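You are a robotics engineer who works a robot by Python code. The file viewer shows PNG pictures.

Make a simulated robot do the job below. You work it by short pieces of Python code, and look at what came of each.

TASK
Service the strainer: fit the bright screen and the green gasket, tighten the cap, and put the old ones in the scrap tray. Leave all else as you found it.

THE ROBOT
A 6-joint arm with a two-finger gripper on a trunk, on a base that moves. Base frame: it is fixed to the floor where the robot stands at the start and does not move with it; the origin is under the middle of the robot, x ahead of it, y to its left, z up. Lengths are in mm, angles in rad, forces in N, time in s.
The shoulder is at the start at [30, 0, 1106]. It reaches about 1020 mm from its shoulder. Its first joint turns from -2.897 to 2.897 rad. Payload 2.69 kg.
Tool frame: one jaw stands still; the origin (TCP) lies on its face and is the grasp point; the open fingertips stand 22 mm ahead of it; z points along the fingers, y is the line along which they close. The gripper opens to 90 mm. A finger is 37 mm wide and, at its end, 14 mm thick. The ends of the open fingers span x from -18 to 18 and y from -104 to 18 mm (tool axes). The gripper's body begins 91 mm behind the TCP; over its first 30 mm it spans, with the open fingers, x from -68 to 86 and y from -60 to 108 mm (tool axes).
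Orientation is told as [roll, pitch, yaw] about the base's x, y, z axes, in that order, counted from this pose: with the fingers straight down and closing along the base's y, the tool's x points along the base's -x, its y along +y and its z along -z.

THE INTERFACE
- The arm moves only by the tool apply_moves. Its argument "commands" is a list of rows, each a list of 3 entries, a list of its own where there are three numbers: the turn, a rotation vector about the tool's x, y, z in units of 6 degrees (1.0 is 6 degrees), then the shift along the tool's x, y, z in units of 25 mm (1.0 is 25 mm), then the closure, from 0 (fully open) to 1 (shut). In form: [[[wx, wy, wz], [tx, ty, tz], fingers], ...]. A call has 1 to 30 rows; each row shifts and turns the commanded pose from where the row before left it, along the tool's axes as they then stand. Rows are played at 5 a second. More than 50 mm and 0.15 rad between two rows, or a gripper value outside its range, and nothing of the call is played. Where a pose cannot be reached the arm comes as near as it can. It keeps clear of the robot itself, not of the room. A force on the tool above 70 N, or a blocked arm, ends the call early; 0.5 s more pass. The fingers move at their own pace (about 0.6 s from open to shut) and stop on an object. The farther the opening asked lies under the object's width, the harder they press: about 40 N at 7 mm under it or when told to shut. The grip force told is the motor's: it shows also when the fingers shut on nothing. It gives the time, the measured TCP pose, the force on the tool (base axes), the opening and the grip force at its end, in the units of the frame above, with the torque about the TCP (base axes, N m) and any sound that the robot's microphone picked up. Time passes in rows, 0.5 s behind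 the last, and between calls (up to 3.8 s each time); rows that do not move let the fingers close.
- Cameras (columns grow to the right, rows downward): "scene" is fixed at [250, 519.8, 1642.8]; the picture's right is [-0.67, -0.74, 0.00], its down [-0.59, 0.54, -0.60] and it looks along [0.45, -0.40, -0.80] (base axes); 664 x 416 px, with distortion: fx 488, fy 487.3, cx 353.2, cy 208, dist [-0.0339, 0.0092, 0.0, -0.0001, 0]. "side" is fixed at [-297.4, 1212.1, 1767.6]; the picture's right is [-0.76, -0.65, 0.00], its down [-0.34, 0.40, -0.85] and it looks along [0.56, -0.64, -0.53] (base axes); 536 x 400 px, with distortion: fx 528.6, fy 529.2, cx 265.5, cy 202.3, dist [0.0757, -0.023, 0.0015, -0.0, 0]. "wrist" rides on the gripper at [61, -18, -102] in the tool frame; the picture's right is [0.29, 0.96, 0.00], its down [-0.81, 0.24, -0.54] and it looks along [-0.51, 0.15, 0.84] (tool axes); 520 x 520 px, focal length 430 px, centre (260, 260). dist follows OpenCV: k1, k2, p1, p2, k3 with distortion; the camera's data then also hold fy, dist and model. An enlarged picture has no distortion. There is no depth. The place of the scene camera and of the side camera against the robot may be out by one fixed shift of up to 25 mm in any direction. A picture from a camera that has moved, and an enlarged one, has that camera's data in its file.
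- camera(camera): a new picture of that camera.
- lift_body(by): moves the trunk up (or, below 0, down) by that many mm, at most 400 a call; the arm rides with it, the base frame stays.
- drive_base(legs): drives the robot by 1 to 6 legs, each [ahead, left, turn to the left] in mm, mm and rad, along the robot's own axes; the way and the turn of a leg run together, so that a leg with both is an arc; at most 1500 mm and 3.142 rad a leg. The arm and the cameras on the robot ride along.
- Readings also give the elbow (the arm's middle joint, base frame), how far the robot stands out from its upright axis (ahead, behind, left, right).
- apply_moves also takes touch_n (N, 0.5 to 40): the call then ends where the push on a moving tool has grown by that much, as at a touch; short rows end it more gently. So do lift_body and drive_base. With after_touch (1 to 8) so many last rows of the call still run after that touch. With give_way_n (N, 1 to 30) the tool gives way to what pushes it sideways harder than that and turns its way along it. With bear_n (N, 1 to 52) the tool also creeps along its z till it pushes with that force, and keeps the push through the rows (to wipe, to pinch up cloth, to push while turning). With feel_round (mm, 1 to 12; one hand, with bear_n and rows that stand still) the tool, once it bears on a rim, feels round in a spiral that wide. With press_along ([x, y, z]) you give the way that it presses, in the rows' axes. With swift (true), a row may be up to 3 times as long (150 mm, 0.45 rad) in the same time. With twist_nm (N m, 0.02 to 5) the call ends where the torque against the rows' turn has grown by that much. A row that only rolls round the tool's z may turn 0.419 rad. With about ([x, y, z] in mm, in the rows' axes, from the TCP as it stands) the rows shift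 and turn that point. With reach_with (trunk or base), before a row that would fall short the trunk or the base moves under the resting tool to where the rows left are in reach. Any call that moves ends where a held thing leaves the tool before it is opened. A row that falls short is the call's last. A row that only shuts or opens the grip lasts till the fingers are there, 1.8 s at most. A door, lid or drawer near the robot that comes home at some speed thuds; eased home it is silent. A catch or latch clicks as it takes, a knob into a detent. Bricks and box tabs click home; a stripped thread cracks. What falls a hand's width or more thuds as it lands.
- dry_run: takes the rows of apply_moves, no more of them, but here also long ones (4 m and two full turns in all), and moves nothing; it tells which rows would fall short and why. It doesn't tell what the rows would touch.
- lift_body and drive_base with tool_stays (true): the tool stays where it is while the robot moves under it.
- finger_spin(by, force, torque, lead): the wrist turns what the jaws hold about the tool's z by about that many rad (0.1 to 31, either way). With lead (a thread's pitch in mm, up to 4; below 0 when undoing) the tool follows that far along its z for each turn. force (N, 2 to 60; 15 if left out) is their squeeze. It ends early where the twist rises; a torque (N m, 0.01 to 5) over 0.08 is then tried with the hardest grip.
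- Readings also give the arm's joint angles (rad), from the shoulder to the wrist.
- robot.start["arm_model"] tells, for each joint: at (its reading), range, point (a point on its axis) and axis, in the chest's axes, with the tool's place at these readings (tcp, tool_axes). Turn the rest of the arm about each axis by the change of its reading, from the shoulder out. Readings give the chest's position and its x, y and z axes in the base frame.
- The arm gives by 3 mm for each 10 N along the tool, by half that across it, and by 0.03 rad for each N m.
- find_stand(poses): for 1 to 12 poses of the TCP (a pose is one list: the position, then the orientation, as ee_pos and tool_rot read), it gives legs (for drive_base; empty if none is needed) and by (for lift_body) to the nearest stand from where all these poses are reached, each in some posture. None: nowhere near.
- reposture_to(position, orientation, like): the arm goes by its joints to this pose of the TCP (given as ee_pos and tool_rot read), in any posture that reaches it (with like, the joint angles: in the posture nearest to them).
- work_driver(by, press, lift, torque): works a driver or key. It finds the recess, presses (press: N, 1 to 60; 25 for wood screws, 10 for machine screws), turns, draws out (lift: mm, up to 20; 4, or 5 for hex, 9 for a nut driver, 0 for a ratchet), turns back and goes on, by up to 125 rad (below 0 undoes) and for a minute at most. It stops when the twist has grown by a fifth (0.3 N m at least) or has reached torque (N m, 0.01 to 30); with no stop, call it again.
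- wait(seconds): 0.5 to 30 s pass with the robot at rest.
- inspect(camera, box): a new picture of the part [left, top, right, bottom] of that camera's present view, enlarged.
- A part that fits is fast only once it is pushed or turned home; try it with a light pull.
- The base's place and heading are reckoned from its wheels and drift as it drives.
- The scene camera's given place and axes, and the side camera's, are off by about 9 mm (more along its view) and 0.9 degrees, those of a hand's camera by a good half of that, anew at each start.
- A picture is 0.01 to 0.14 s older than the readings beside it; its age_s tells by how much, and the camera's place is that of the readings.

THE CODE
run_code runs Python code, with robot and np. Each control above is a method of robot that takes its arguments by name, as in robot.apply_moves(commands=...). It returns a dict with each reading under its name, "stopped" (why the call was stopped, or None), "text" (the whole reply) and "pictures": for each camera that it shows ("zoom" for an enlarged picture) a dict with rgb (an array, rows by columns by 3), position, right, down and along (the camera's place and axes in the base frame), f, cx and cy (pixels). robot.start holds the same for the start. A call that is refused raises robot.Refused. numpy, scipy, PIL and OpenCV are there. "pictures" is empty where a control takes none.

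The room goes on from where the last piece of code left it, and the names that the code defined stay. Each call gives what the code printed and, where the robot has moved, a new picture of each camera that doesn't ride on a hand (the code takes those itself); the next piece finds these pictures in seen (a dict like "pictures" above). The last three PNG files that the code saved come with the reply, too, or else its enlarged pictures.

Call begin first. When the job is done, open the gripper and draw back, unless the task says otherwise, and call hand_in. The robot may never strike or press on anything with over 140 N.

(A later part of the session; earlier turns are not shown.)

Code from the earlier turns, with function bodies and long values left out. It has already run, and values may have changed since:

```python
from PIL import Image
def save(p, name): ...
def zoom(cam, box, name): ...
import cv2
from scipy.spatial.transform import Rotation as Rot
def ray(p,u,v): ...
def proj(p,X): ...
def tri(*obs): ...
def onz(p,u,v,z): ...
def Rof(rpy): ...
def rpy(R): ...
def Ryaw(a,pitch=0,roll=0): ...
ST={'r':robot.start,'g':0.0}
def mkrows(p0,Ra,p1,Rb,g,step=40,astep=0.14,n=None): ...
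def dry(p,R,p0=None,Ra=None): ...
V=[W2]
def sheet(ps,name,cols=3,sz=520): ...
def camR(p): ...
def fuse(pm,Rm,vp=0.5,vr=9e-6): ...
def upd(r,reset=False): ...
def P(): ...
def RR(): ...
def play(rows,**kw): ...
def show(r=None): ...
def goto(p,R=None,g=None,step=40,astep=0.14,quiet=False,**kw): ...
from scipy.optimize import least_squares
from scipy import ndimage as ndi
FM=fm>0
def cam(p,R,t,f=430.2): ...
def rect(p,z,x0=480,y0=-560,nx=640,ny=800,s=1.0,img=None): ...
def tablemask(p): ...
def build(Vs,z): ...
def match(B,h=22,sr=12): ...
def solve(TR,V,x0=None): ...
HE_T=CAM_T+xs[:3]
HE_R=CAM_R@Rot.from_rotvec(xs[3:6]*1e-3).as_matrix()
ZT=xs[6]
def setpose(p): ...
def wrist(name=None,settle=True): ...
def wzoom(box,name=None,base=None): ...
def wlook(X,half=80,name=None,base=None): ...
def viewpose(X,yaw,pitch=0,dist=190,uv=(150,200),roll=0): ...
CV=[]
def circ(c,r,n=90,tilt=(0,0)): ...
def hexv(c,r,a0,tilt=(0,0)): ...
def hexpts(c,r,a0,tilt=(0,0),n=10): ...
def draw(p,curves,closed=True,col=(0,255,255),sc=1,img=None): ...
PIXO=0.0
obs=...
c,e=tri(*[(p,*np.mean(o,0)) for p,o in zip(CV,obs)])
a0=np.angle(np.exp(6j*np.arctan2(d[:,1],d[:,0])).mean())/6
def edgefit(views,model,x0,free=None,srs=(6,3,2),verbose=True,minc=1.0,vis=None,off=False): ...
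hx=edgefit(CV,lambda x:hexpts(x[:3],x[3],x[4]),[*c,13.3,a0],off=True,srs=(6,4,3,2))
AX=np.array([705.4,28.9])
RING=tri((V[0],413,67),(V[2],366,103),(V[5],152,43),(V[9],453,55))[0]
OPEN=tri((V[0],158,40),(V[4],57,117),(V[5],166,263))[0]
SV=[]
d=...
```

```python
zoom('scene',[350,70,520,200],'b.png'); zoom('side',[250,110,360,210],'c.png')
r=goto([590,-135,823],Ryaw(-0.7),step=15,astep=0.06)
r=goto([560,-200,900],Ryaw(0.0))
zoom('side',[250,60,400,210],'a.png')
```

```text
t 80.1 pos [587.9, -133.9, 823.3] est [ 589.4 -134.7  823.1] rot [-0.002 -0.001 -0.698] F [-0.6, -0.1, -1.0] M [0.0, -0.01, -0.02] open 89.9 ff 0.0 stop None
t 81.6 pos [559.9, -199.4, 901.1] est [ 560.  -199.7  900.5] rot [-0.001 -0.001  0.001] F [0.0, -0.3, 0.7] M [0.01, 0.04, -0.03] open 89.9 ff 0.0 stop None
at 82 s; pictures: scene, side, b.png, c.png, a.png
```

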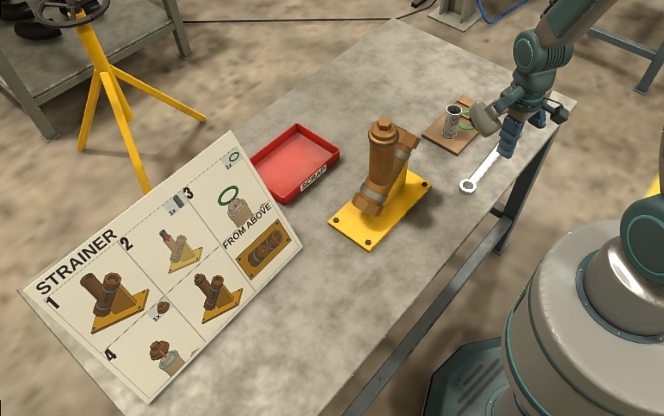

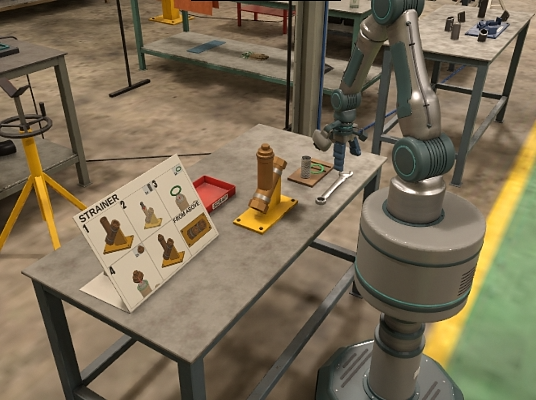

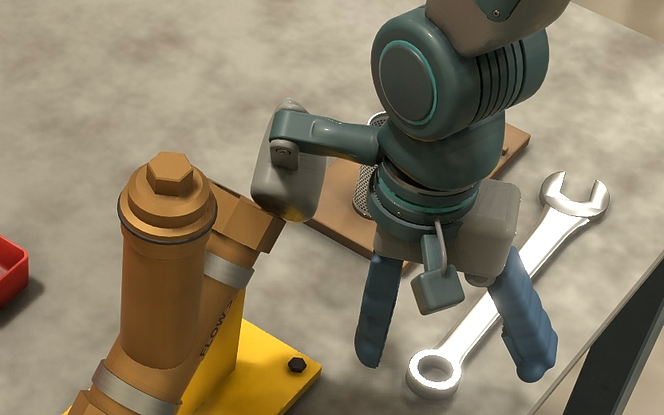

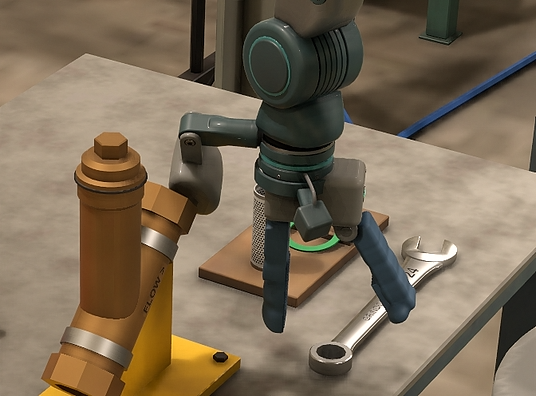

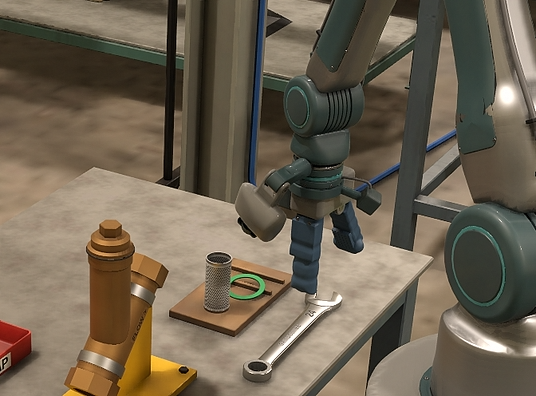

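```python
PORT=tri((V[1],450,217),(V[3],166,331),(V[6],331,118),(V[12],71,455),(V[15],449,242)); print(PORT)
PORT=PORT[0]
def sph(c,r,n=150):
    i=np.arange(n)+0.5; ph=np.arccos(1-2*i/n); th=np.pi*(1+5**0.5)*i
    return np.array(c)+r*np.c_[np.cos(th)*np.sin(ph),np.sin(th)*np.sin(ph),np.cos(ph)]
LOW=np.array([AX[0]-(PORT[0]-AX[0])*0.8,AX[1]-(PORT[1]-AX[1])*0.8,790])
OB={'leg':np.vstack([circ([*AX,z],31,24) for z in range(850,1011,10)]),
    'pipe':np.vstack([sph(PORT+(LOW-PORT)*s,40) for s in np.linspace(0.08,1,10)]),
    'screen':np.vstack([circ([738,-266,z],19,12) for z in range(750,840,10)])}
HB={'body':([-68,-60,-121],[86,108,-91]),'upper':([-68,-75,-190],[90,135,-110]),'fix':([-19,0,-91],[19,24,22]),'mov':([-19,-104,-91],[19,-20,22])}
def clear(p,R,parts=('body','upper'),obs=None):
    best=(1e9,None,None)
    for on,X in OB.items():
        if obs is not None and on not in obs: continue
        L=(X-p)@R
        for hn in parts:
            lo,hi=map(np.array,HB[hn]); d=np.linalg.norm(np.maximum(np.maximum(lo-L,L-hi),0),axis=1).min()
            if d<best[0]: best=(round(float(d),1),on,hn)
    return best
def pathclear(p,R,parts=('body','upper')):
    p0,Ra=P(),RR(); rv=Rot.from_matrix(Ra.T@R).as_rotvec()
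    return min([clear(p0+(np.array(p)-p0)*s,Ra@Rot.from_rotvec(rv*s).as_matrix(),parts) for s in np.linspace(0,1,15)],key=lambda t:t[0])
_goto0=goto
def goto(p,R=None,g=None,fingers=False,**kw):
    if R is None: R=RR()
    c=pathclear(p,R,('body','upper','fix','mov') if fingers else ('body','upper'))
    if c[0]<8: raise RuntimeError(f'clearance {c}')
    return _goto0(p,R,g,**kw)
print(clear(np.array([621,-113,823.]),Ryaw(-1.0)))
SIDE=robot.start['pictures']['side']; SCENE=robot.start['pictures']['scene']
p=np.array([560,-230,1060.]); d=p-SCENE['position']; d/=np.linalg.norm(d); print(d)
xa=-d; za=np.array([0,0,-1.]); za-=xa*(za@xa); za/=np.linalg.norm(za); R=np.c_[xa,np.cross(za,xa),za]; print(rpy(R))
print(dry(p,R)); print(pathclear(p,R,('body','upper','fix','mov')))
```

```text
(array([717.475, -47.785, 918.365]), [2.23, 2.18, 3.52, 1.94, 2.18])
(0.0, 'leg', 'upper')
[ 0.31  -0.751 -0.583]
[ 0.     0.623 -1.179]
every row is in reach
(90.6, 'leg', 'upper')
at 82 s; pictures: scene, side
```

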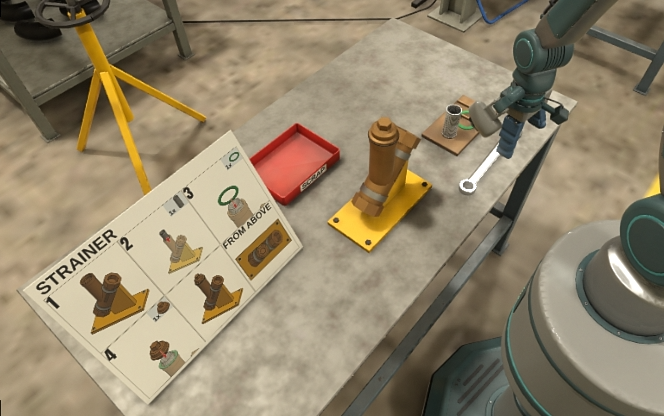

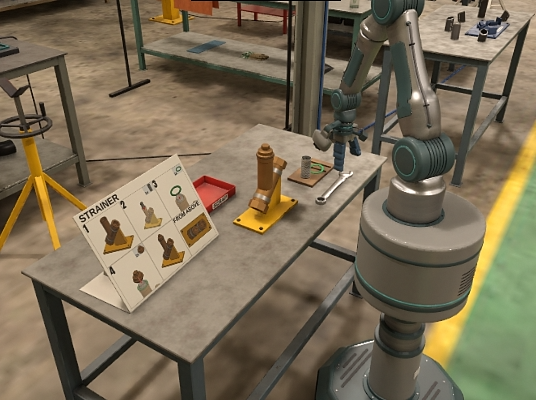

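```python
p=np.array([560,-200,1000.]); d=p-SCENE['position']; d/=np.linalg.norm(d)
xa=-d; za=np.array([0,0,-1.]); za-=xa*(za@xa); za/=np.linalg.norm(za); R=np.c_[xa,np.cross(za,xa),za]
goto(p,R,fingers=True)
def grip(g,n=1,quiet=False):
    r=play([[[0,0,0],[0,0,0],float(g)]]*n)
    if not quiet: show(r)
    return r
JV=[];JW=[]
u,v=proj(SCENE,p+R@[0,-30,-40])[0]
for g in (0,0.33,0.55,0.73,0.87,1.0):
    grip(g,2); z=zoom('scene',[u-55,v-45,u+55,v+45],'a.png'); JV.append(z); JW.append(wrist())
Image.fromarray(np.vstack([np.hstack([j['rgb'][:,100:-100] for j in JV[i:i+3]]) for i in (0,3)])).save('a.png')
sheet(JW,'b.png')
print(JV[0]['f'],np.linalg.norm(p-SCENE['position']))
grip(0)
```

```text
t 84.3 pos [559.3, -199.9, 1000.6] est [ 559.6 -199.9 1000.4] rot [-0.003  0.688 -1.164] F [-0.2, 0.5, -0.5] M [-0.02, -0.03, -0.03] open 89.9 ff 0.1 stop None
t 85.4 pos [560.5, -199.3, 1001.6] est [ 559.9 -199.7 1000.9] rot [-0.003  0.687 -1.163] F [0.4, -0.4, -1.2] M [0.01, -0.02, 0.04] open 89.9 ff 0.1 stop None
t 86.6 pos [560.4, -199.5, 1001.1] est [ 560.  -199.7 1001.2] rot [-0.005  0.687 -1.163] F [-0.2, -0.6, -0.8] M [-0.02, -0.01, 0.01] open 60.1 ff 0.1 stop None
t 87.9 pos [558.7, -199.1, 1000.0] est [ 559.6 -199.7 1001.1] rot [-0.005  0.686 -1.162] F [-0.1, -0.4, -0.8] M [-0.02, 0.03, 0.01] open 40.8 ff 0.0 stop None
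t 89.2 pos [559.0, -199.4, 999.8] est [ 559.5 -199.6 1000.7] rot [-0.004  0.685 -1.161] F [0.1, -0.1, 0.4] M [-0.01, 0.0, 0.04] open 23.7 ff 0.4 stop None
t 90.5 pos [558.3, -199.2, 1001.2] est [ 559.4 -199.6 1000.7] rot [-0.004  0.684 -1.161] F [-0.7, -0.1, -0.4] M [0.01, 0.03, -0.05] open 11.8 ff 0.0 stop None
t 91.8 pos [558.5, -199.5, 1001.0] est [ 559.3 -199.6 1000.8] rot [-0.004  0.684 -1.161] F [-0.2, 0.5, 0.3] M [0.04, 0.02, 0.0] open 0.0 ff 30.8 stop None
2209.4 1013.6093330272763
t 93.3 pos [559.7, -199.2, 1000.4] est [ 559.4 -199.6 1000.8] rot [-0.004  0.684 -1.161] F [-0.3, 0.0, 0.3] M [0.03, -0.01, 0.02] open 89.5 ff 0.1 stop None
at 93 s; pictures: scene, side, a.png, b.png
```

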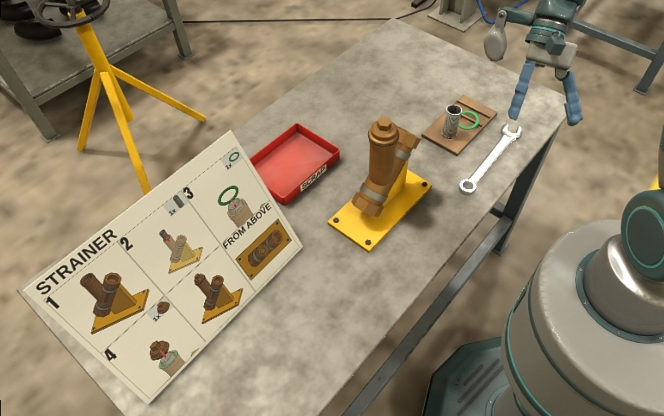

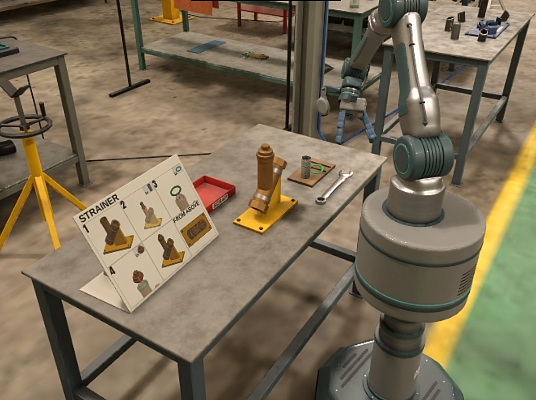

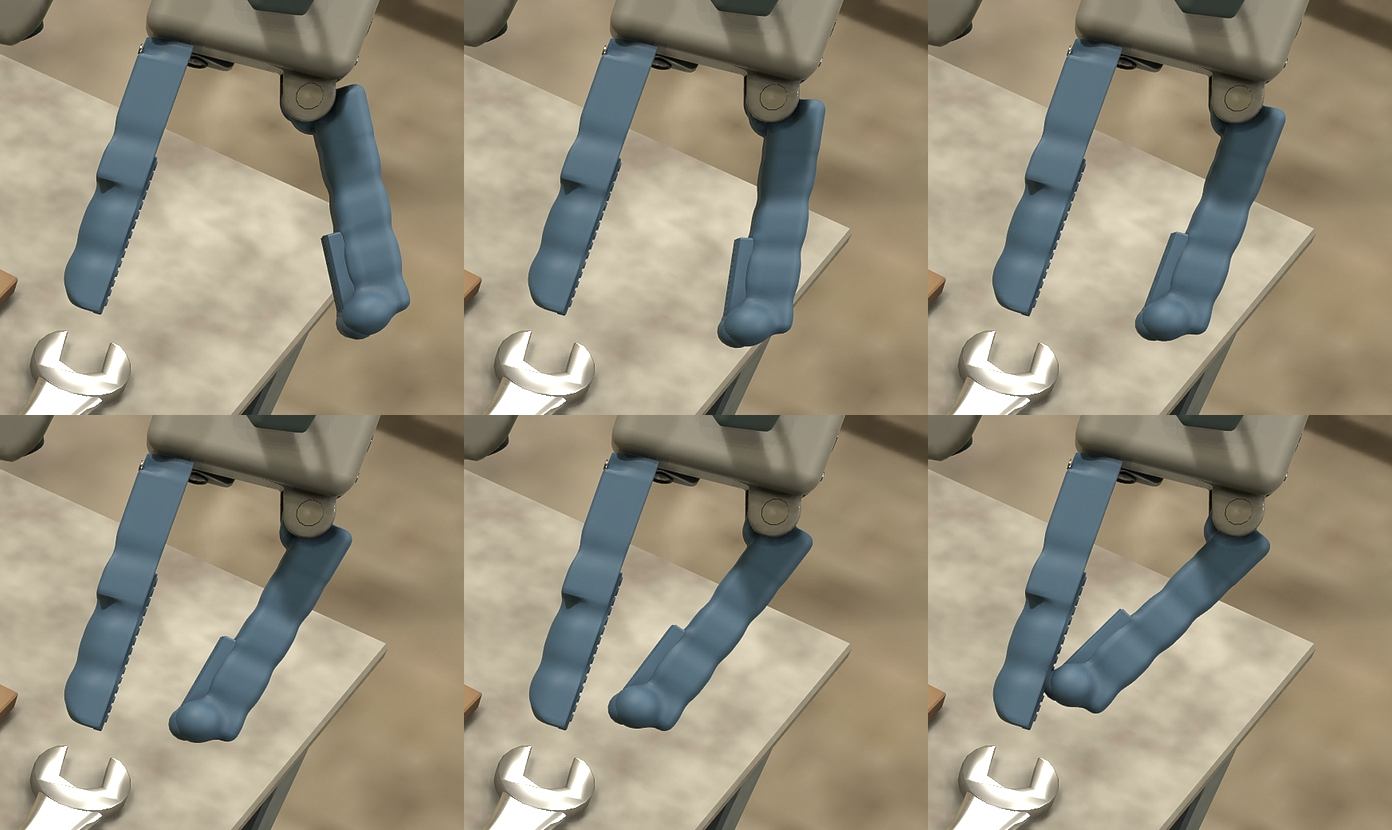

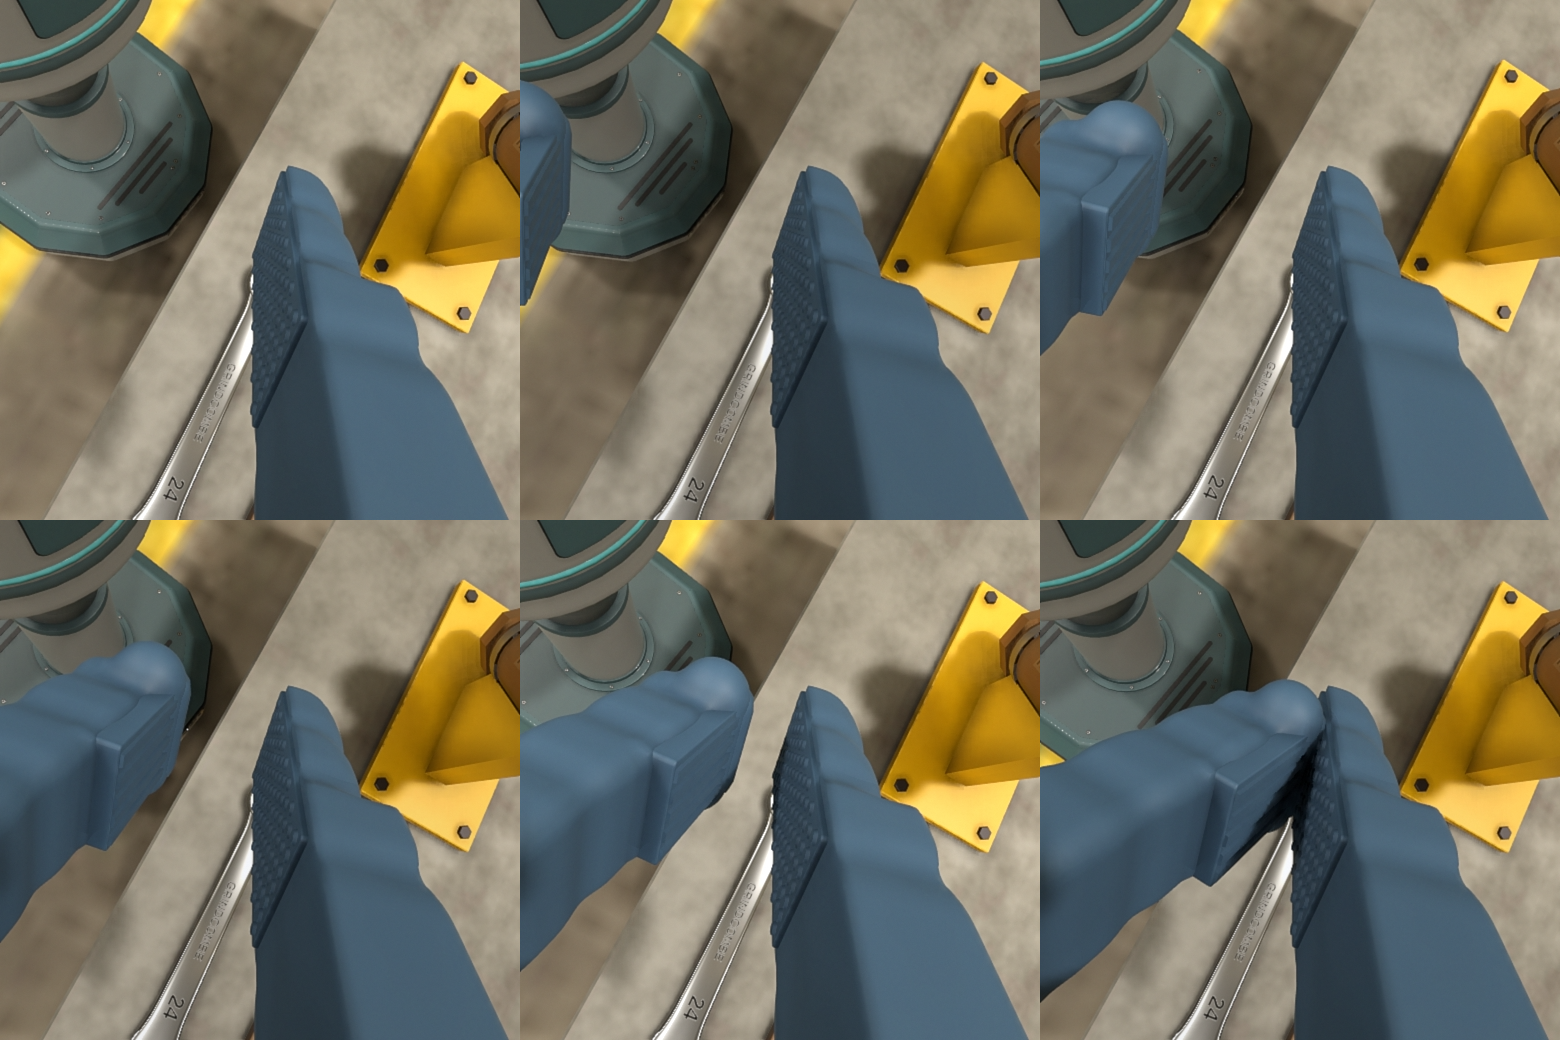

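```python
pJ,RJ=P(),RR()
def onplane(p,u,v,X0,n):
    o,d=ray(p,u,v); return o+d*((X0-o)@n)/(d@n)
tip=RJ.T@(onplane(JV[0],202,314,pJ+RJ@[14,0,0],RJ[:,0])-pJ); print(tip)
sh=tip-[14,0,22]
ims=[]
for z in JV:
    ys=np.arange(30,-115,-0.3); zs=np.arange(-100,35,0.3); Z,Y=np.meshgrid(zs,ys,indexing='ij')
    uv=proj(z,pJ+(np.c_[np.full(Y.size,14),Y.ravel(),Z.ravel()]+sh)@RJ.T).reshape(*Y.shape,2).astype(np.float32)
    im=cv2.remap(np.asarray(z['rgb']),uv[...,0],uv[...,1],cv2.INTER_CUBIC)
    for y in range(30,-115,-10): im[:,int((30-y)/0.3)]=(im[:,int((30-y)/0.3)]*0.5+np.array([127,0,0] if y else [0,127,0])).astype(np.uint8)
    for q in range(-100,35,10): im[int((q+100)/0.3)]=(im[int((q+100)/0.3)]*0.5+np.array([127,0,0] if q else [0,127,0])).astype(np.uint8)
    ims.append(im)
Image.fromarray(np.vstack([np.hstack(ims[i:i+3]) for i in (0,3)])).save('a.png')
# fixed finger corners in the hand camera
TC=dict(position=HE_T,right=HE_R[:,0],down=HE_R[:,1],along=HE_R[:,2],f=430.2,cx=260.,cy=260.)
for uv in [(286,171),(253,258),(301,320),(255,426),(289,166)]: print(uv,onplane(TC,*uv,np.zeros(3),np.array([0,1.,0])))
```

```text
[14.     5.7   14.677]
(286, 171) [20.578  0.     6.811]
(253, 258) [-10.046   0.     11.28 ]
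(301, 320) [ 17.335   0.    -47.483]
(255, 426) [ -8.145   0.    -48.604]
(289, 166) [22.629  0.     5.141]
at 93 s; pictures: a.png
```

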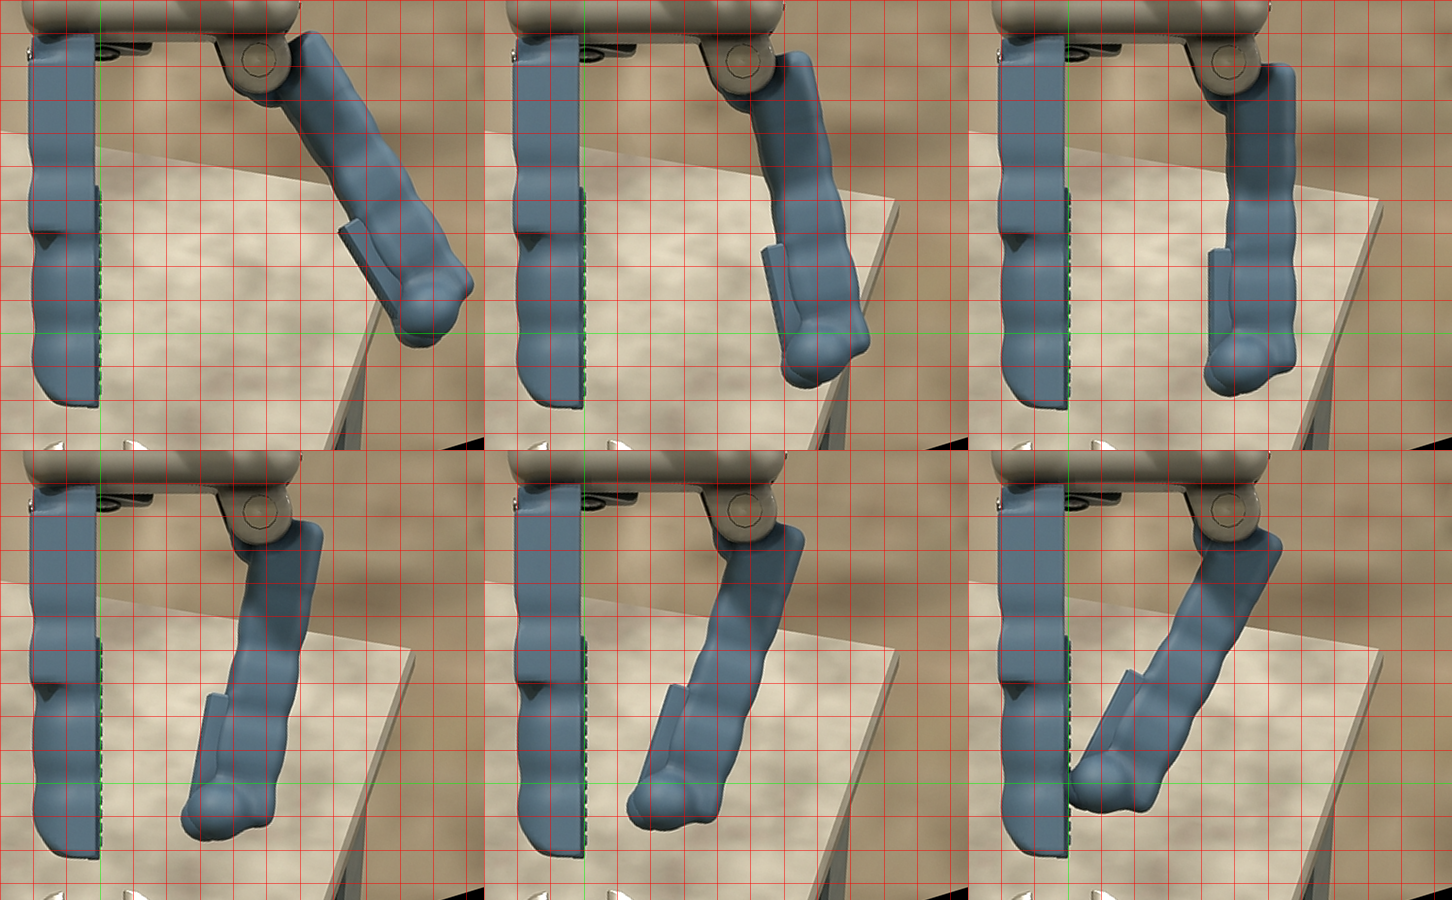

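```python
def ngon(c,r,a0,N=12,n=5,tilt=(0,0)):
    a=a0+np.arange(N)*2*np.pi/N; v=np.array(c)+np.c_[r*np.cos(a),r*np.sin(a),0*a]@Rot.from_rotvec([tilt[0],tilt[1],0]).as_matrix().T
    s=np.linspace(0.2,0.8,n)[:,None]
    return [v[i]*(1-s)+v[(i+1)%N]*s for i in range(N)]
c,e=tri((SV[0],248,275),(SV[1],232,287),(SV[2],243,300)); print(c,e)
for p,o in zip(SV,[[(225,177),(285,188),(357,275),(270,376),(141,287)],[(199,181),(265,188),(350,276),(265,396),(114,262)],[(241,197),(363,320),(245,407),(123,292)]]):
    X=np.array([onz(p,*q,754) for q in o]); d=X-onz(p,*{0:(248,275),1:(232,287),2:(243,300)}[[id(s) for s in SV].index(id(p))],754); print(np.linalg.norm(d,axis=1),np.degrees(np.arctan2(d[:,1],d[:,0]))%30)
goto([600,-300,950],Ryaw(0),fingers=True)
OV=[]
for a,pit,d in ((0.15,0,220),(1.2,0,220),(0.15,-0.6,250)):
    p,R=viewpose(OPEN+[-2,12,0],a,dist=d,pitch=pit); print(p,rpy(R))
    if pit: continue
    goto(p,R,fingers=True)
    OV.append(wlook(OPEN+[-2,12,0],half=100))
sheet(OV+[s['base'] for s in OV],'a.png',cols=2)
```

```text
[ 604.858 -165.489  753.077] [0.61, 0.34, 0.31]
[13.082 13.125 13.693 14.51  13.812] [11.155  9.115  6.734 10.279 13.645]
[13.054 13.257 13.752 14.537 13.309] [11.239  9.421  9.185 10.803 19.739]
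[12.798 13.805 14.391 13.623] [11.676  7.646 11.639 14.15 ]
t 95.8 pos [600.2, -300.8, 949.7] est [ 600.1 -300.5  949.8] rot [-0.  0.  0.] F [0.0, 0.3, 0.8] M [-0.01, 0.01, 0.0] open 89.5 ff 0.0 stop None
[ 598.895 -351.733  843.073] [0.   0.   0.15]
t 97.1 pos [598.8, -351.4, 842.6] est [ 598.8 -351.6  842.8] rot [ 0.    -0.     0.148] F [0.2, -0.2, -1.0] M [-0.03, 0.01, 0.05] open 89.5 ff 0.1 stop None
[ 592.478 -412.954  843.073] [0.  0.  1.2]
t 99.8 pos [591.1, -411.8, 843.3] est [ 591.8 -412.4  843.2] rot [0.    0.002 1.2  ] F [0.5, 0.2, 0.1] M [-0.01, -0.02, 0.01] open 89.5 ff 0.1 stop None
[ 526.547 -359.36   815.733] [ 0.   -0.6   0.15]
at 100 s; pictures: scene, side, a.png
```

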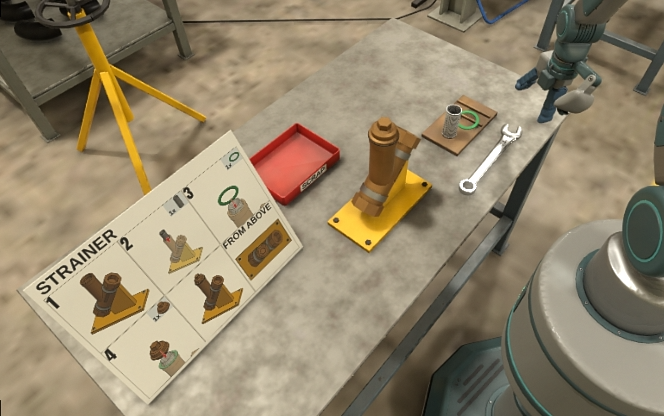

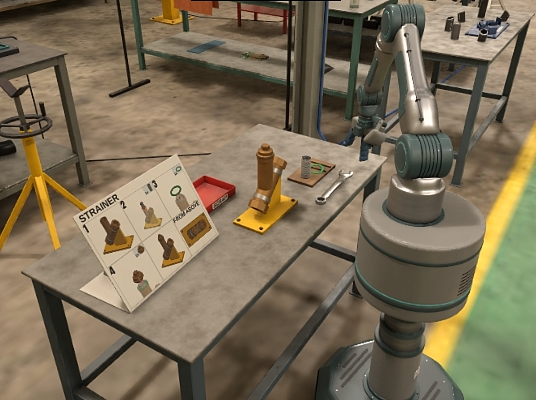

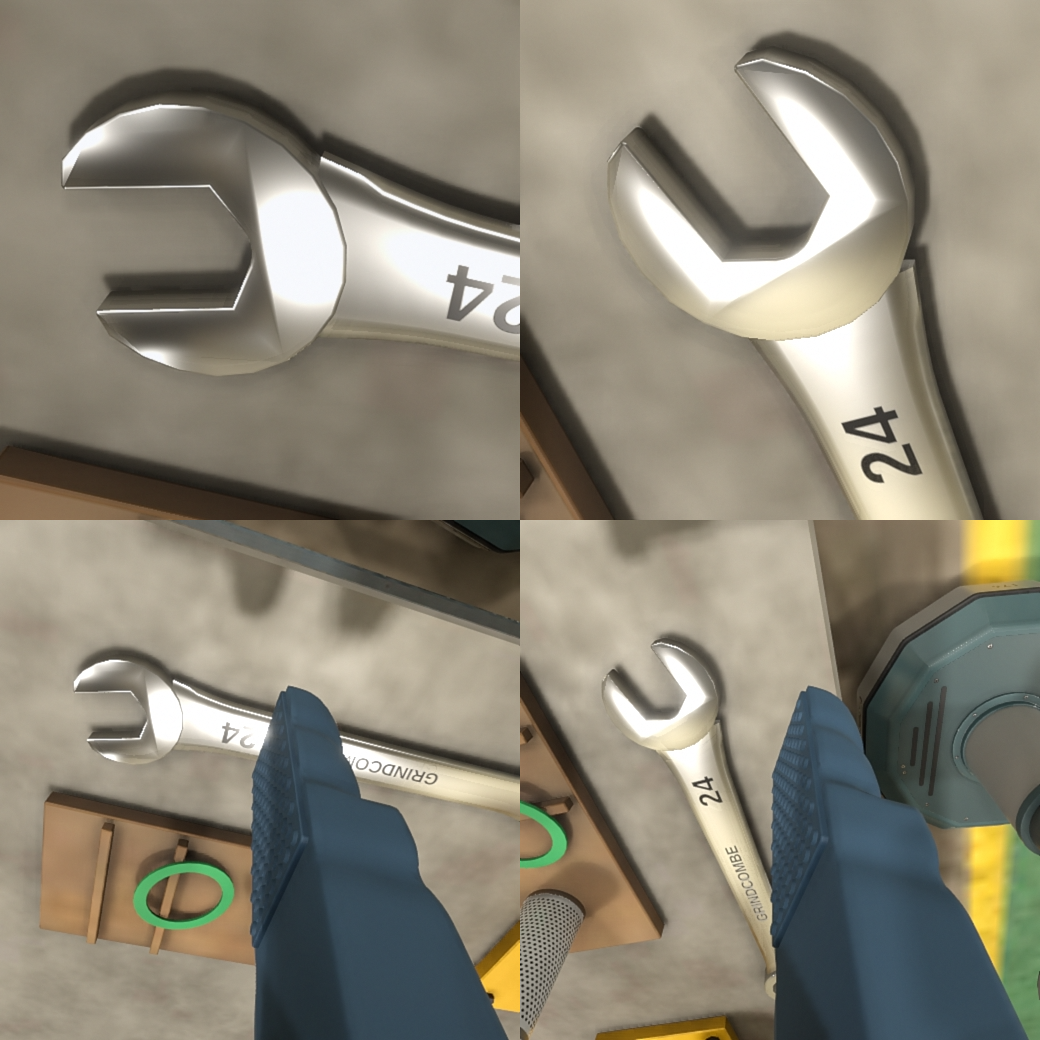

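```python
pts=[((63,187),(217,68)),((210,185),(310,195)),((251,244),(285,250)),((234,307),(203,260)),((98,312),(105,144)),((322,155),(394,260))]
OP=[]
for a,b in pts:
    X,e=tri((OV[0],*a),(OV[1],*b)); OP.append(X); print(X,e)
ringm=lambda x: ngon(x[:3],x[3],x[4])+[circ(x[:3],x[5],60)]
rg=edgefit(SV[:2],ringm,[604.9,-165.5,753.1,13.7,np.radians(10.5),18.5],off=True,srs=(12,8,4,2))
im1=[draw(p,[circ(rg[:3],rg[5]),circ(rg[:3],rg[3])]) for p in SV]
gv=[V[i] for i in (0,1,4,8,9,10,11,13,15)]+[OV[0]['base']]
def visf(p,X,uv):
    u=np.clip(uv.round().astype(int),0,519); return ~FM[u[:,1],u[:,0]]
gm=lambda x:[circ(x[:3],x[3],60,x[5:7]),circ(x[:3],x[4],60,x[5:7])]
G0=tri((V[0],205,162),(V[1],102,93),(V[9],176,182),(V[11],275,101),(V[13],136,261))[0]; print(G0)
gf=edgefit(gv,gm,[*G0,29,22,0,0],vis=visf,off=True,srs=(5,3,2,2))
im2=[]
for p in gv[3:9]:
    u,v=proj(p,gf[:3])[0].astype(int); im=draw(p,gm(gf),sc=4,col=(255,0,0)); im=np.pad(im,((260,260),(260,260),(0,0))); im2.append(im[4*v:4*v+520,4*u:4*u+520])
sheet(im1+im2,'a.png')
ims=[rect(p,750,x0=570,y0=-440,nx=220,ny=620,s=0.5)[0] for p in (V[0],V[5],V[15],V[9],V[11])]
Image.fromarray(cv2.resize(np.vstack(ims),None,fx=1.5,fy=1.5)).save('b.png')
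```

```text
[ 648.06  -424.192  748.761] [0.47, 0.47]
[ 636.758 -400.347  748.825] [0.38, 0.38]
[ 643.574 -390.408  750.265] [0.85, 0.85]
[ 659.178 -389.386  748.53 ] [0.2, 0.2]
[ 670.905 -412.813  748.539] [0.35, 0.35]
[ 624.643 -384.112  744.364] [0.62, 0.62]
fit [ 605.134 -165.494  753.34    13.845    0.191   18.731] n 238 med 0.23 ('off', array([7.6, 4. , 0.9, 4.9]))
[ 748.033 -333.493  758.579]
fit [ 748.9   -333.248  759.587   30.311   22.959   -0.192   -0.028] n 1199 med 0.07 ('off', array([ 0.1,  0.1,  0.3,  0.1,  0.1, -0. ,  0.2, -0. ,  0.2,  0.2,  0.6,  0.1,  0.1,  0.4,  0.2, -0.1,  0.1, -0.1,  1. , -1.4]))
at 100 s; pictures: a.png, b.png
```

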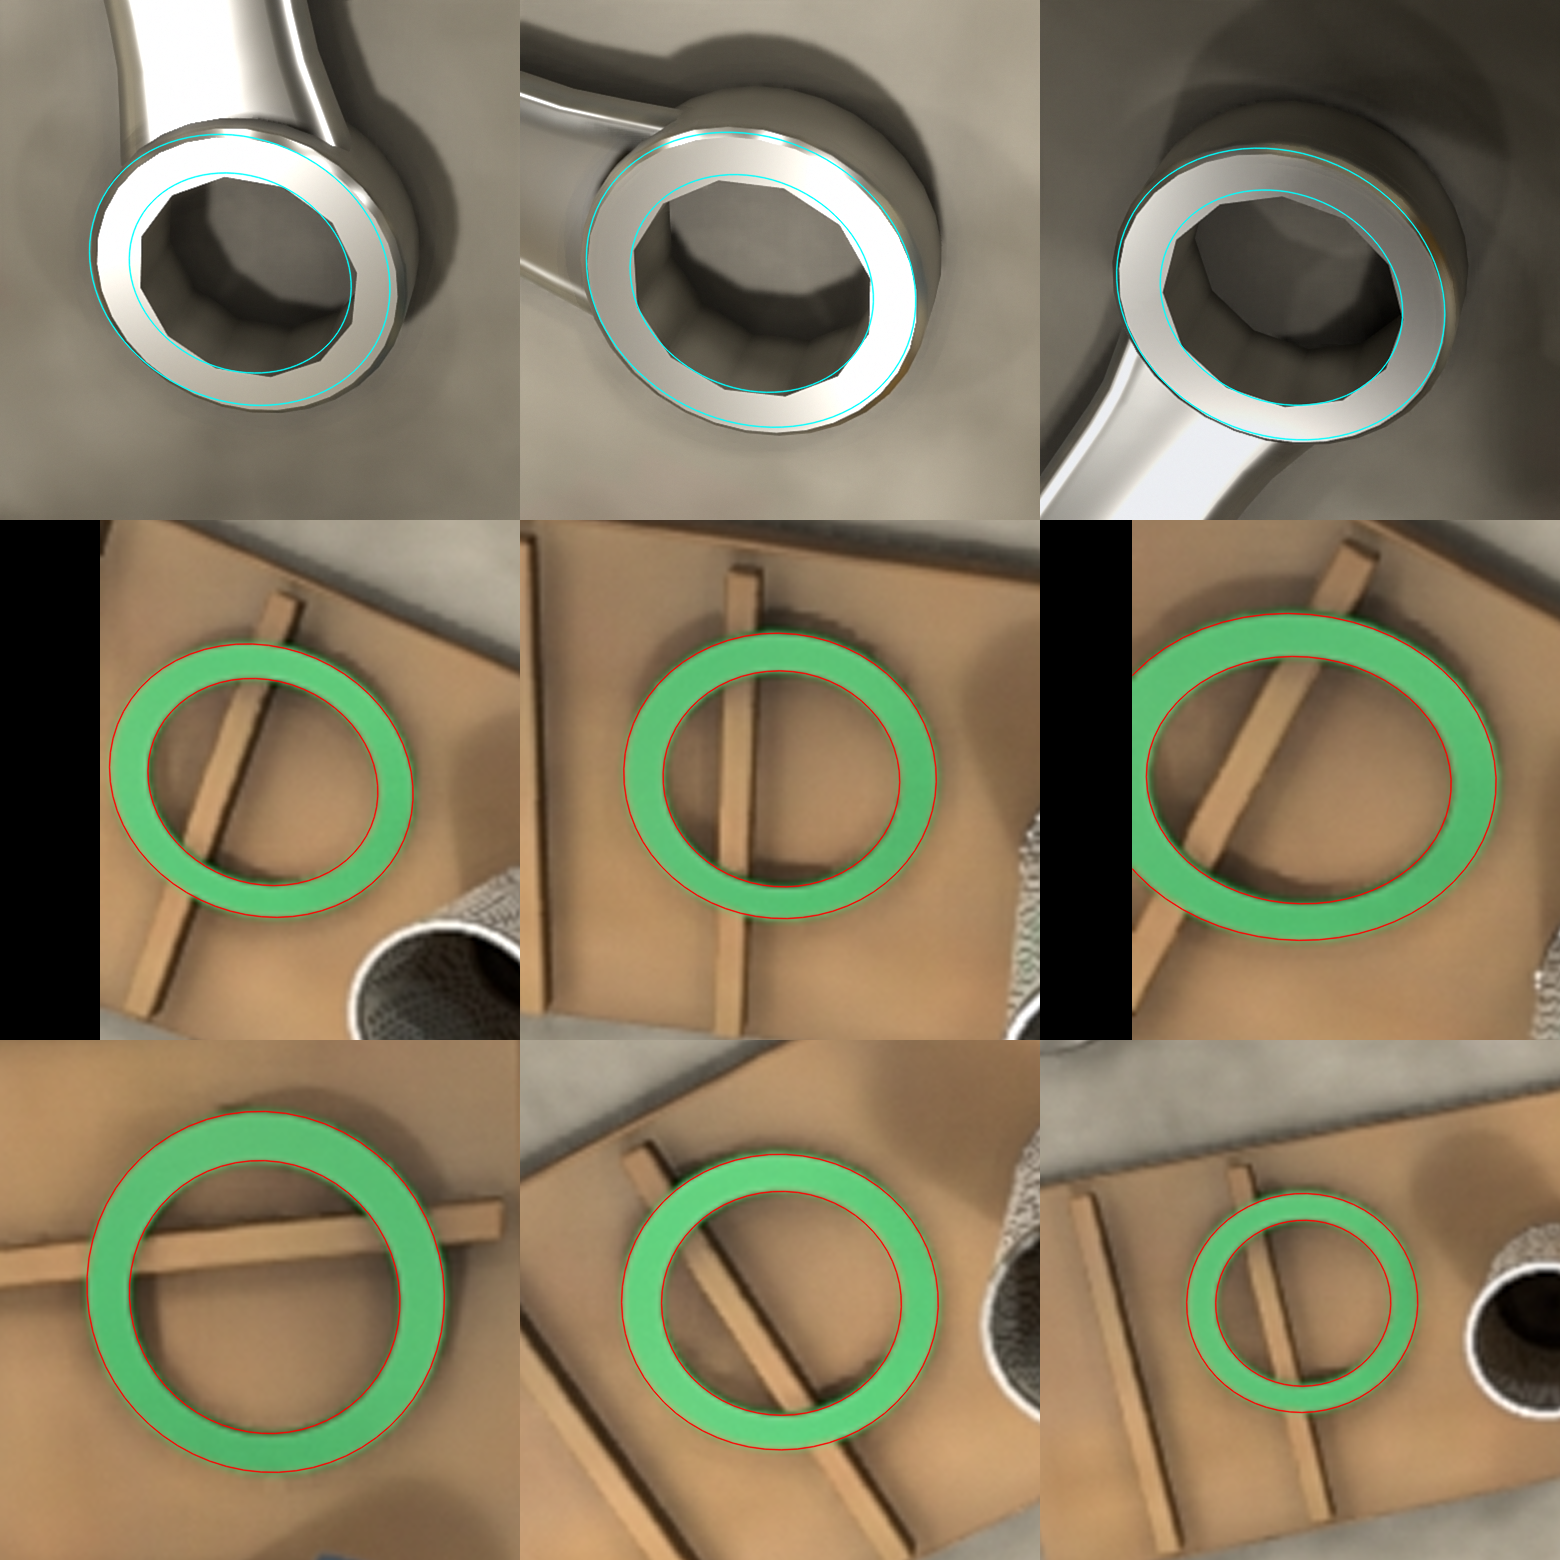

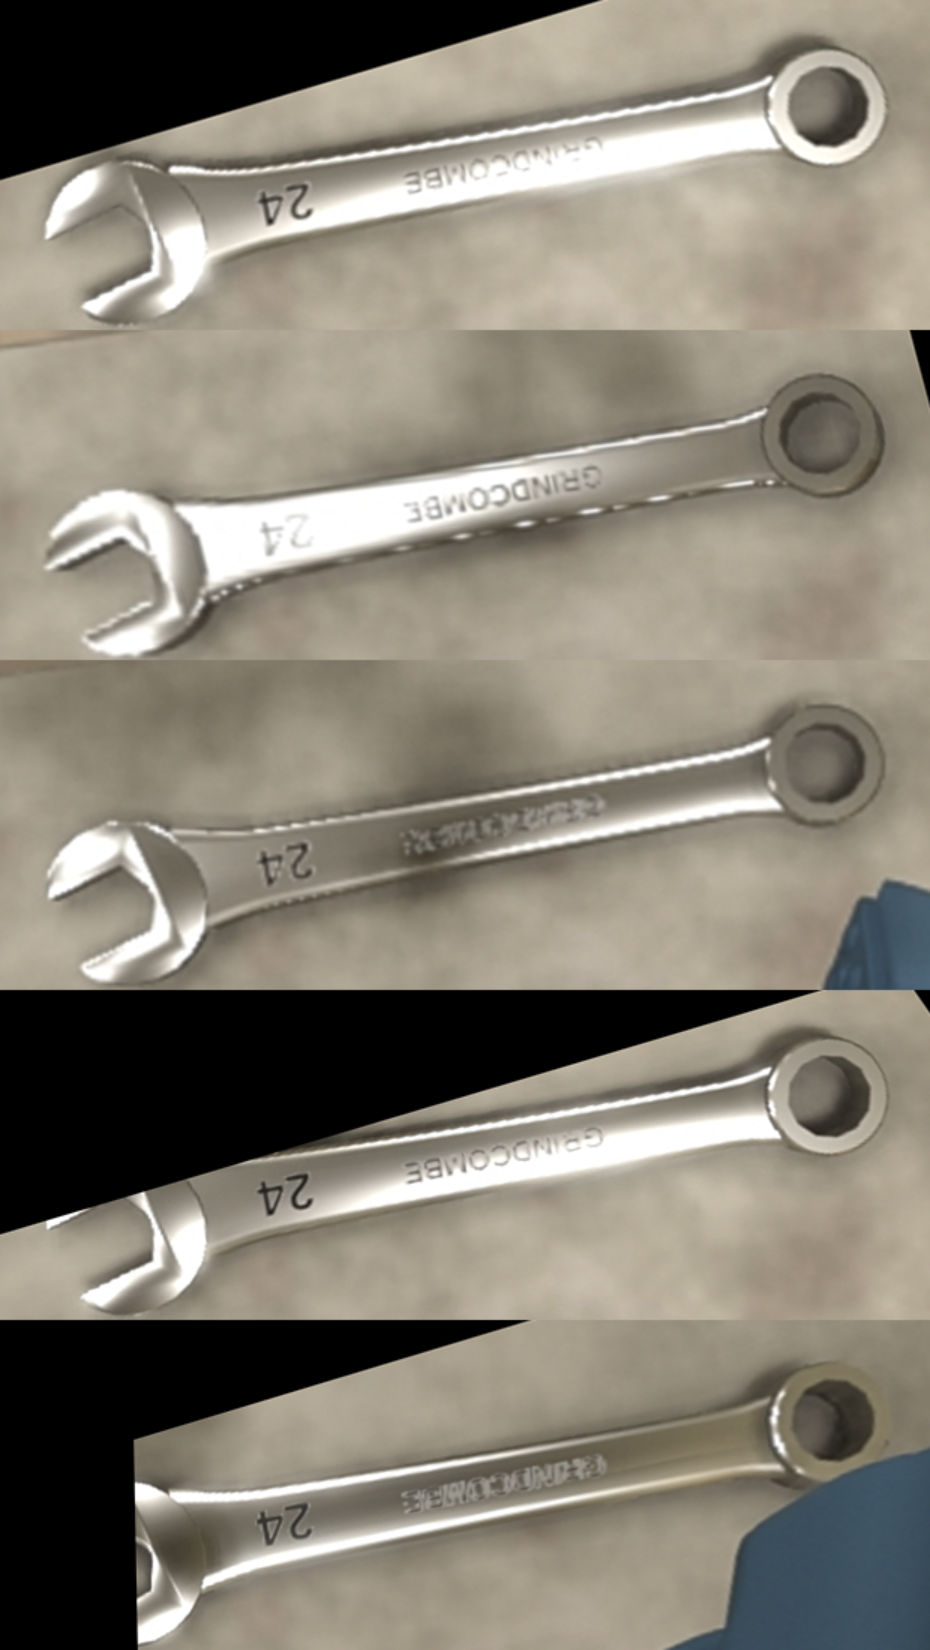

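```python
def u2(a): return np.array([np.cos(a),np.sin(a),0.])
def Rx(a): return Rot.from_rotvec([a,0,0]).as_matrix()
def Ry(a): return Rot.from_rotvec([0,a,0]).as_matrix()
def Rz(a): return Rot.from_rotvec([0,0,a]).as_matrix()
def G(w): return float(np.clip(1-w/90,0,1))
SP_A=np.radians(-79.05); SP_RING=np.array([605.1,-165.5,753.3]); SP_JAW=np.radians(-64.05)
SP_HEX=np.array([647.97,-394.87,748.7])+10.5*u2(SP_JAW)
gp=SP_RING+100*u2(SP_A); gp[2]=ZT
Rg=Ryaw(SP_A)@Rx(np.radians(-8))
tip=gp+15*u2(SP_A+np.pi/2); pg=tip-Rg@[0,0,22]; print(gp,tip,pg,clear(pg,Rg))
goto([600,-300,900],Ryaw(0),g=G(40))
goto(pg+[0,0,100],Rg,g=G(30))
goto(pg+[0,0,16],Rg,step=20)
w=wrist()
hl=[np.array([gp+s*12*u2(SP_A+np.pi/2)+t*u2(SP_A)+[0,0,7] for t in(-60,90)]) for s in(-1,1)]
Image.fromarray(draw(w,hl,sc=2,col=(255,0,0))).save('a.png')
u,v=proj(SIDE,gp)[0]; zoom('side',[u-45,v-50,u+45,v+25],'b.png')
u,v=proj(SCENE,gp)[0]; zoom('scene',[u-55,v-50,u+55,v+30],'c.png')
```

```text
[ 624.095 -263.679  740.424] [ 638.822 -260.83   740.424] [ 635.816 -261.412  762.21 ] (35.1, 'screen', 'body')
t 102.7 pos [600.5, -300.8, 899.8] est [ 600.3 -300.5  899.9] rot [-0. -0.  0.] F [-0.1, 0.2, 0.4] M [-0.02, 0.0, 0.01] open 40.0 ff 0.0 stop None
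t 105.1 pos [634.4, -261.4, 861.5] est [ 634.9 -261.4  861.8] rot [ 0.14   0.002 -1.382] F [0.5, -0.2, 0.7] M [-0.02, -0.01, -0.03] open 30.0 ff 0.0 stop None
t 106.6 pos [634.9, -261.0, 777.3] est [ 635.4 -261.2  777.8] rot [ 0.14   0.002 -1.379] F [0.6, -0.3, 0.5] M [0.01, -0.03, -0.03] open 30.0 ff 0.1 stop None
at 107 s; pictures: scene, side, a.png, b.png, c.png
```

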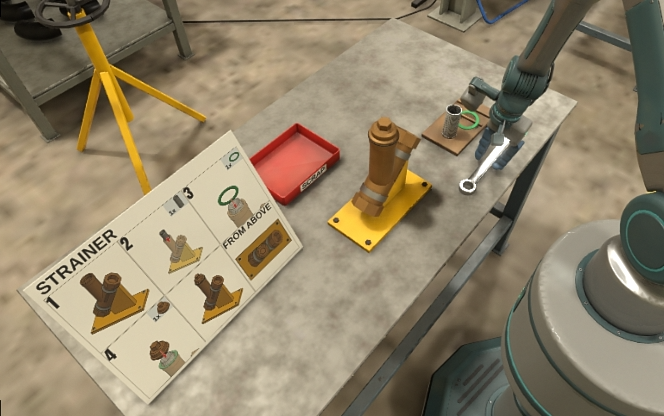

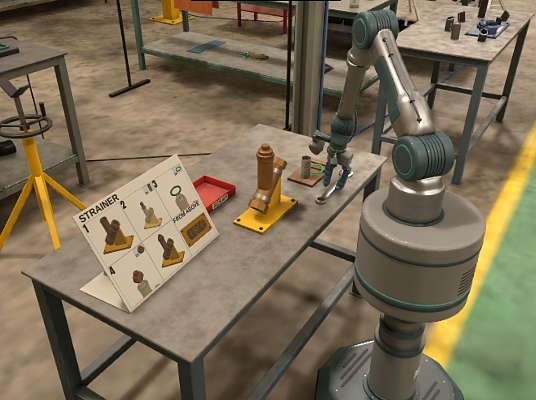

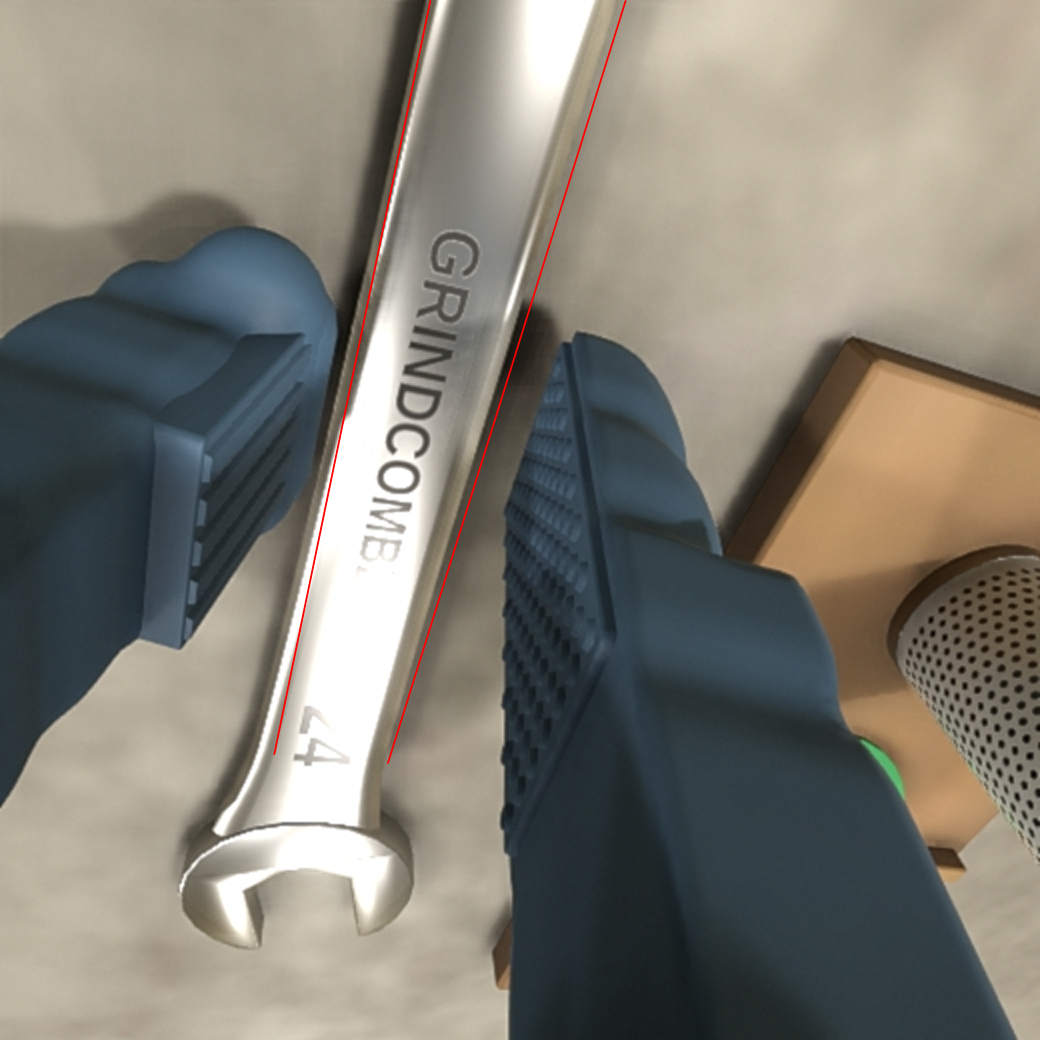

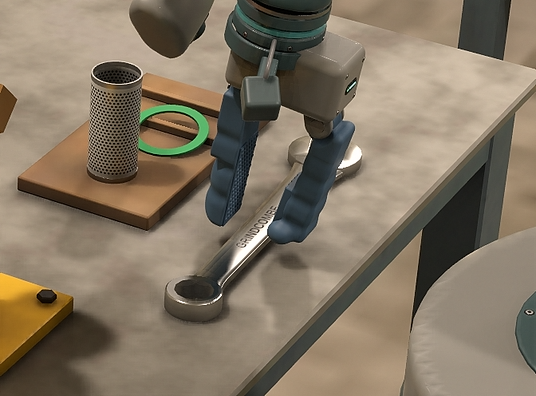

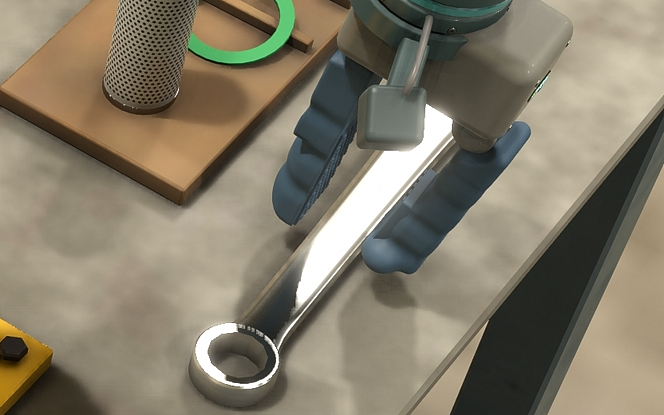

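```python
def touch(dvec,n=3,step=1.5,**kw):
    d=np.array(dvec,float)
    return goto(P()+d,step=max(step,np.linalg.norm(d)/30),touch_n=n,**kw)
goto(pg+[0,0,12]-0.6*u2(SP_A+np.pi/2),Rg)
r=touch([0,0,-16],n=3,step=1.0); print(r['text'])
W_pre=wrist('a.png'); show()
u,v=proj(SIDE,gp)[0]; zoom('side',[u-30,v-25,u+30,v+20],'b.png')
```

```text
t 107.7 pos [636.8, -261.7, 774.4] est [ 635.6 -261.6  774.3] rot [ 0.139 -0.001 -1.38 ] F [0.3, 0.3, -0.5] M [0.03, 0.01, -0.01] open 30.0 ff 0.0 stop None
t 111.2 pos [636.1, -260.9, 762.3] est [ 636.1 -260.9  762.3] rot [ 0.138 -0.008 -1.379] F [-0.1, 0.1, 1.4] M [0.03, 0.1, 0.02] open 30.0 ff 0.1 stop stopped in row 15: the force on the tool changed by as much as was asked; the commanded pose now lies on the row's line, as far along as the tool got
time: 111.2
ee_pos: [636.1, -260.9, 762.3]
tool_rot: [0.138, -0.008, -1.379]
ft_force: [-0.1, 0.1, 1.4]
moment: [0.03, 0.1, 0.02]
opening: 30.0
finger_force: 0.1
joint angles: [0.503, 0.817, 0.0, 2.087, 0.581, 0.148, 0.305]
elbow: [492.2, -203.0, 1354.5]
joints allow a turn about the tool's z of: [2.793, -3.316]
trunk travel left (down, up): [-175.0, 365.0]
robot x, y, heading: [177.2, -48.8, -0.006]
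stands out: [556.0, 270.0, 270.0, 279.0]
chest position: [181.6, -50.9, 1106.6]
chest axes: [[1.0, 0.0002, -0.0027], [-0.0002, 1.0, 0.0013], [0.0027, -0.0013, 1.0]]
stopped in row 15: the force on the tool changed by as much as was asked; the commanded pose now lies on the row's line, as far along as the tool got
t 111.8 pos [636.6, -260.4, 762.4] est [ 636.2 -261.2  762.6] rot [ 0.136 -0.008 -1.378] F [-1.3, -0.8, 0.6] M [0.02, 0.09, 0.02] open 30.4 ff 1.0 stop None
at 112 s; pictures: scene, side, a.png, b.png
```

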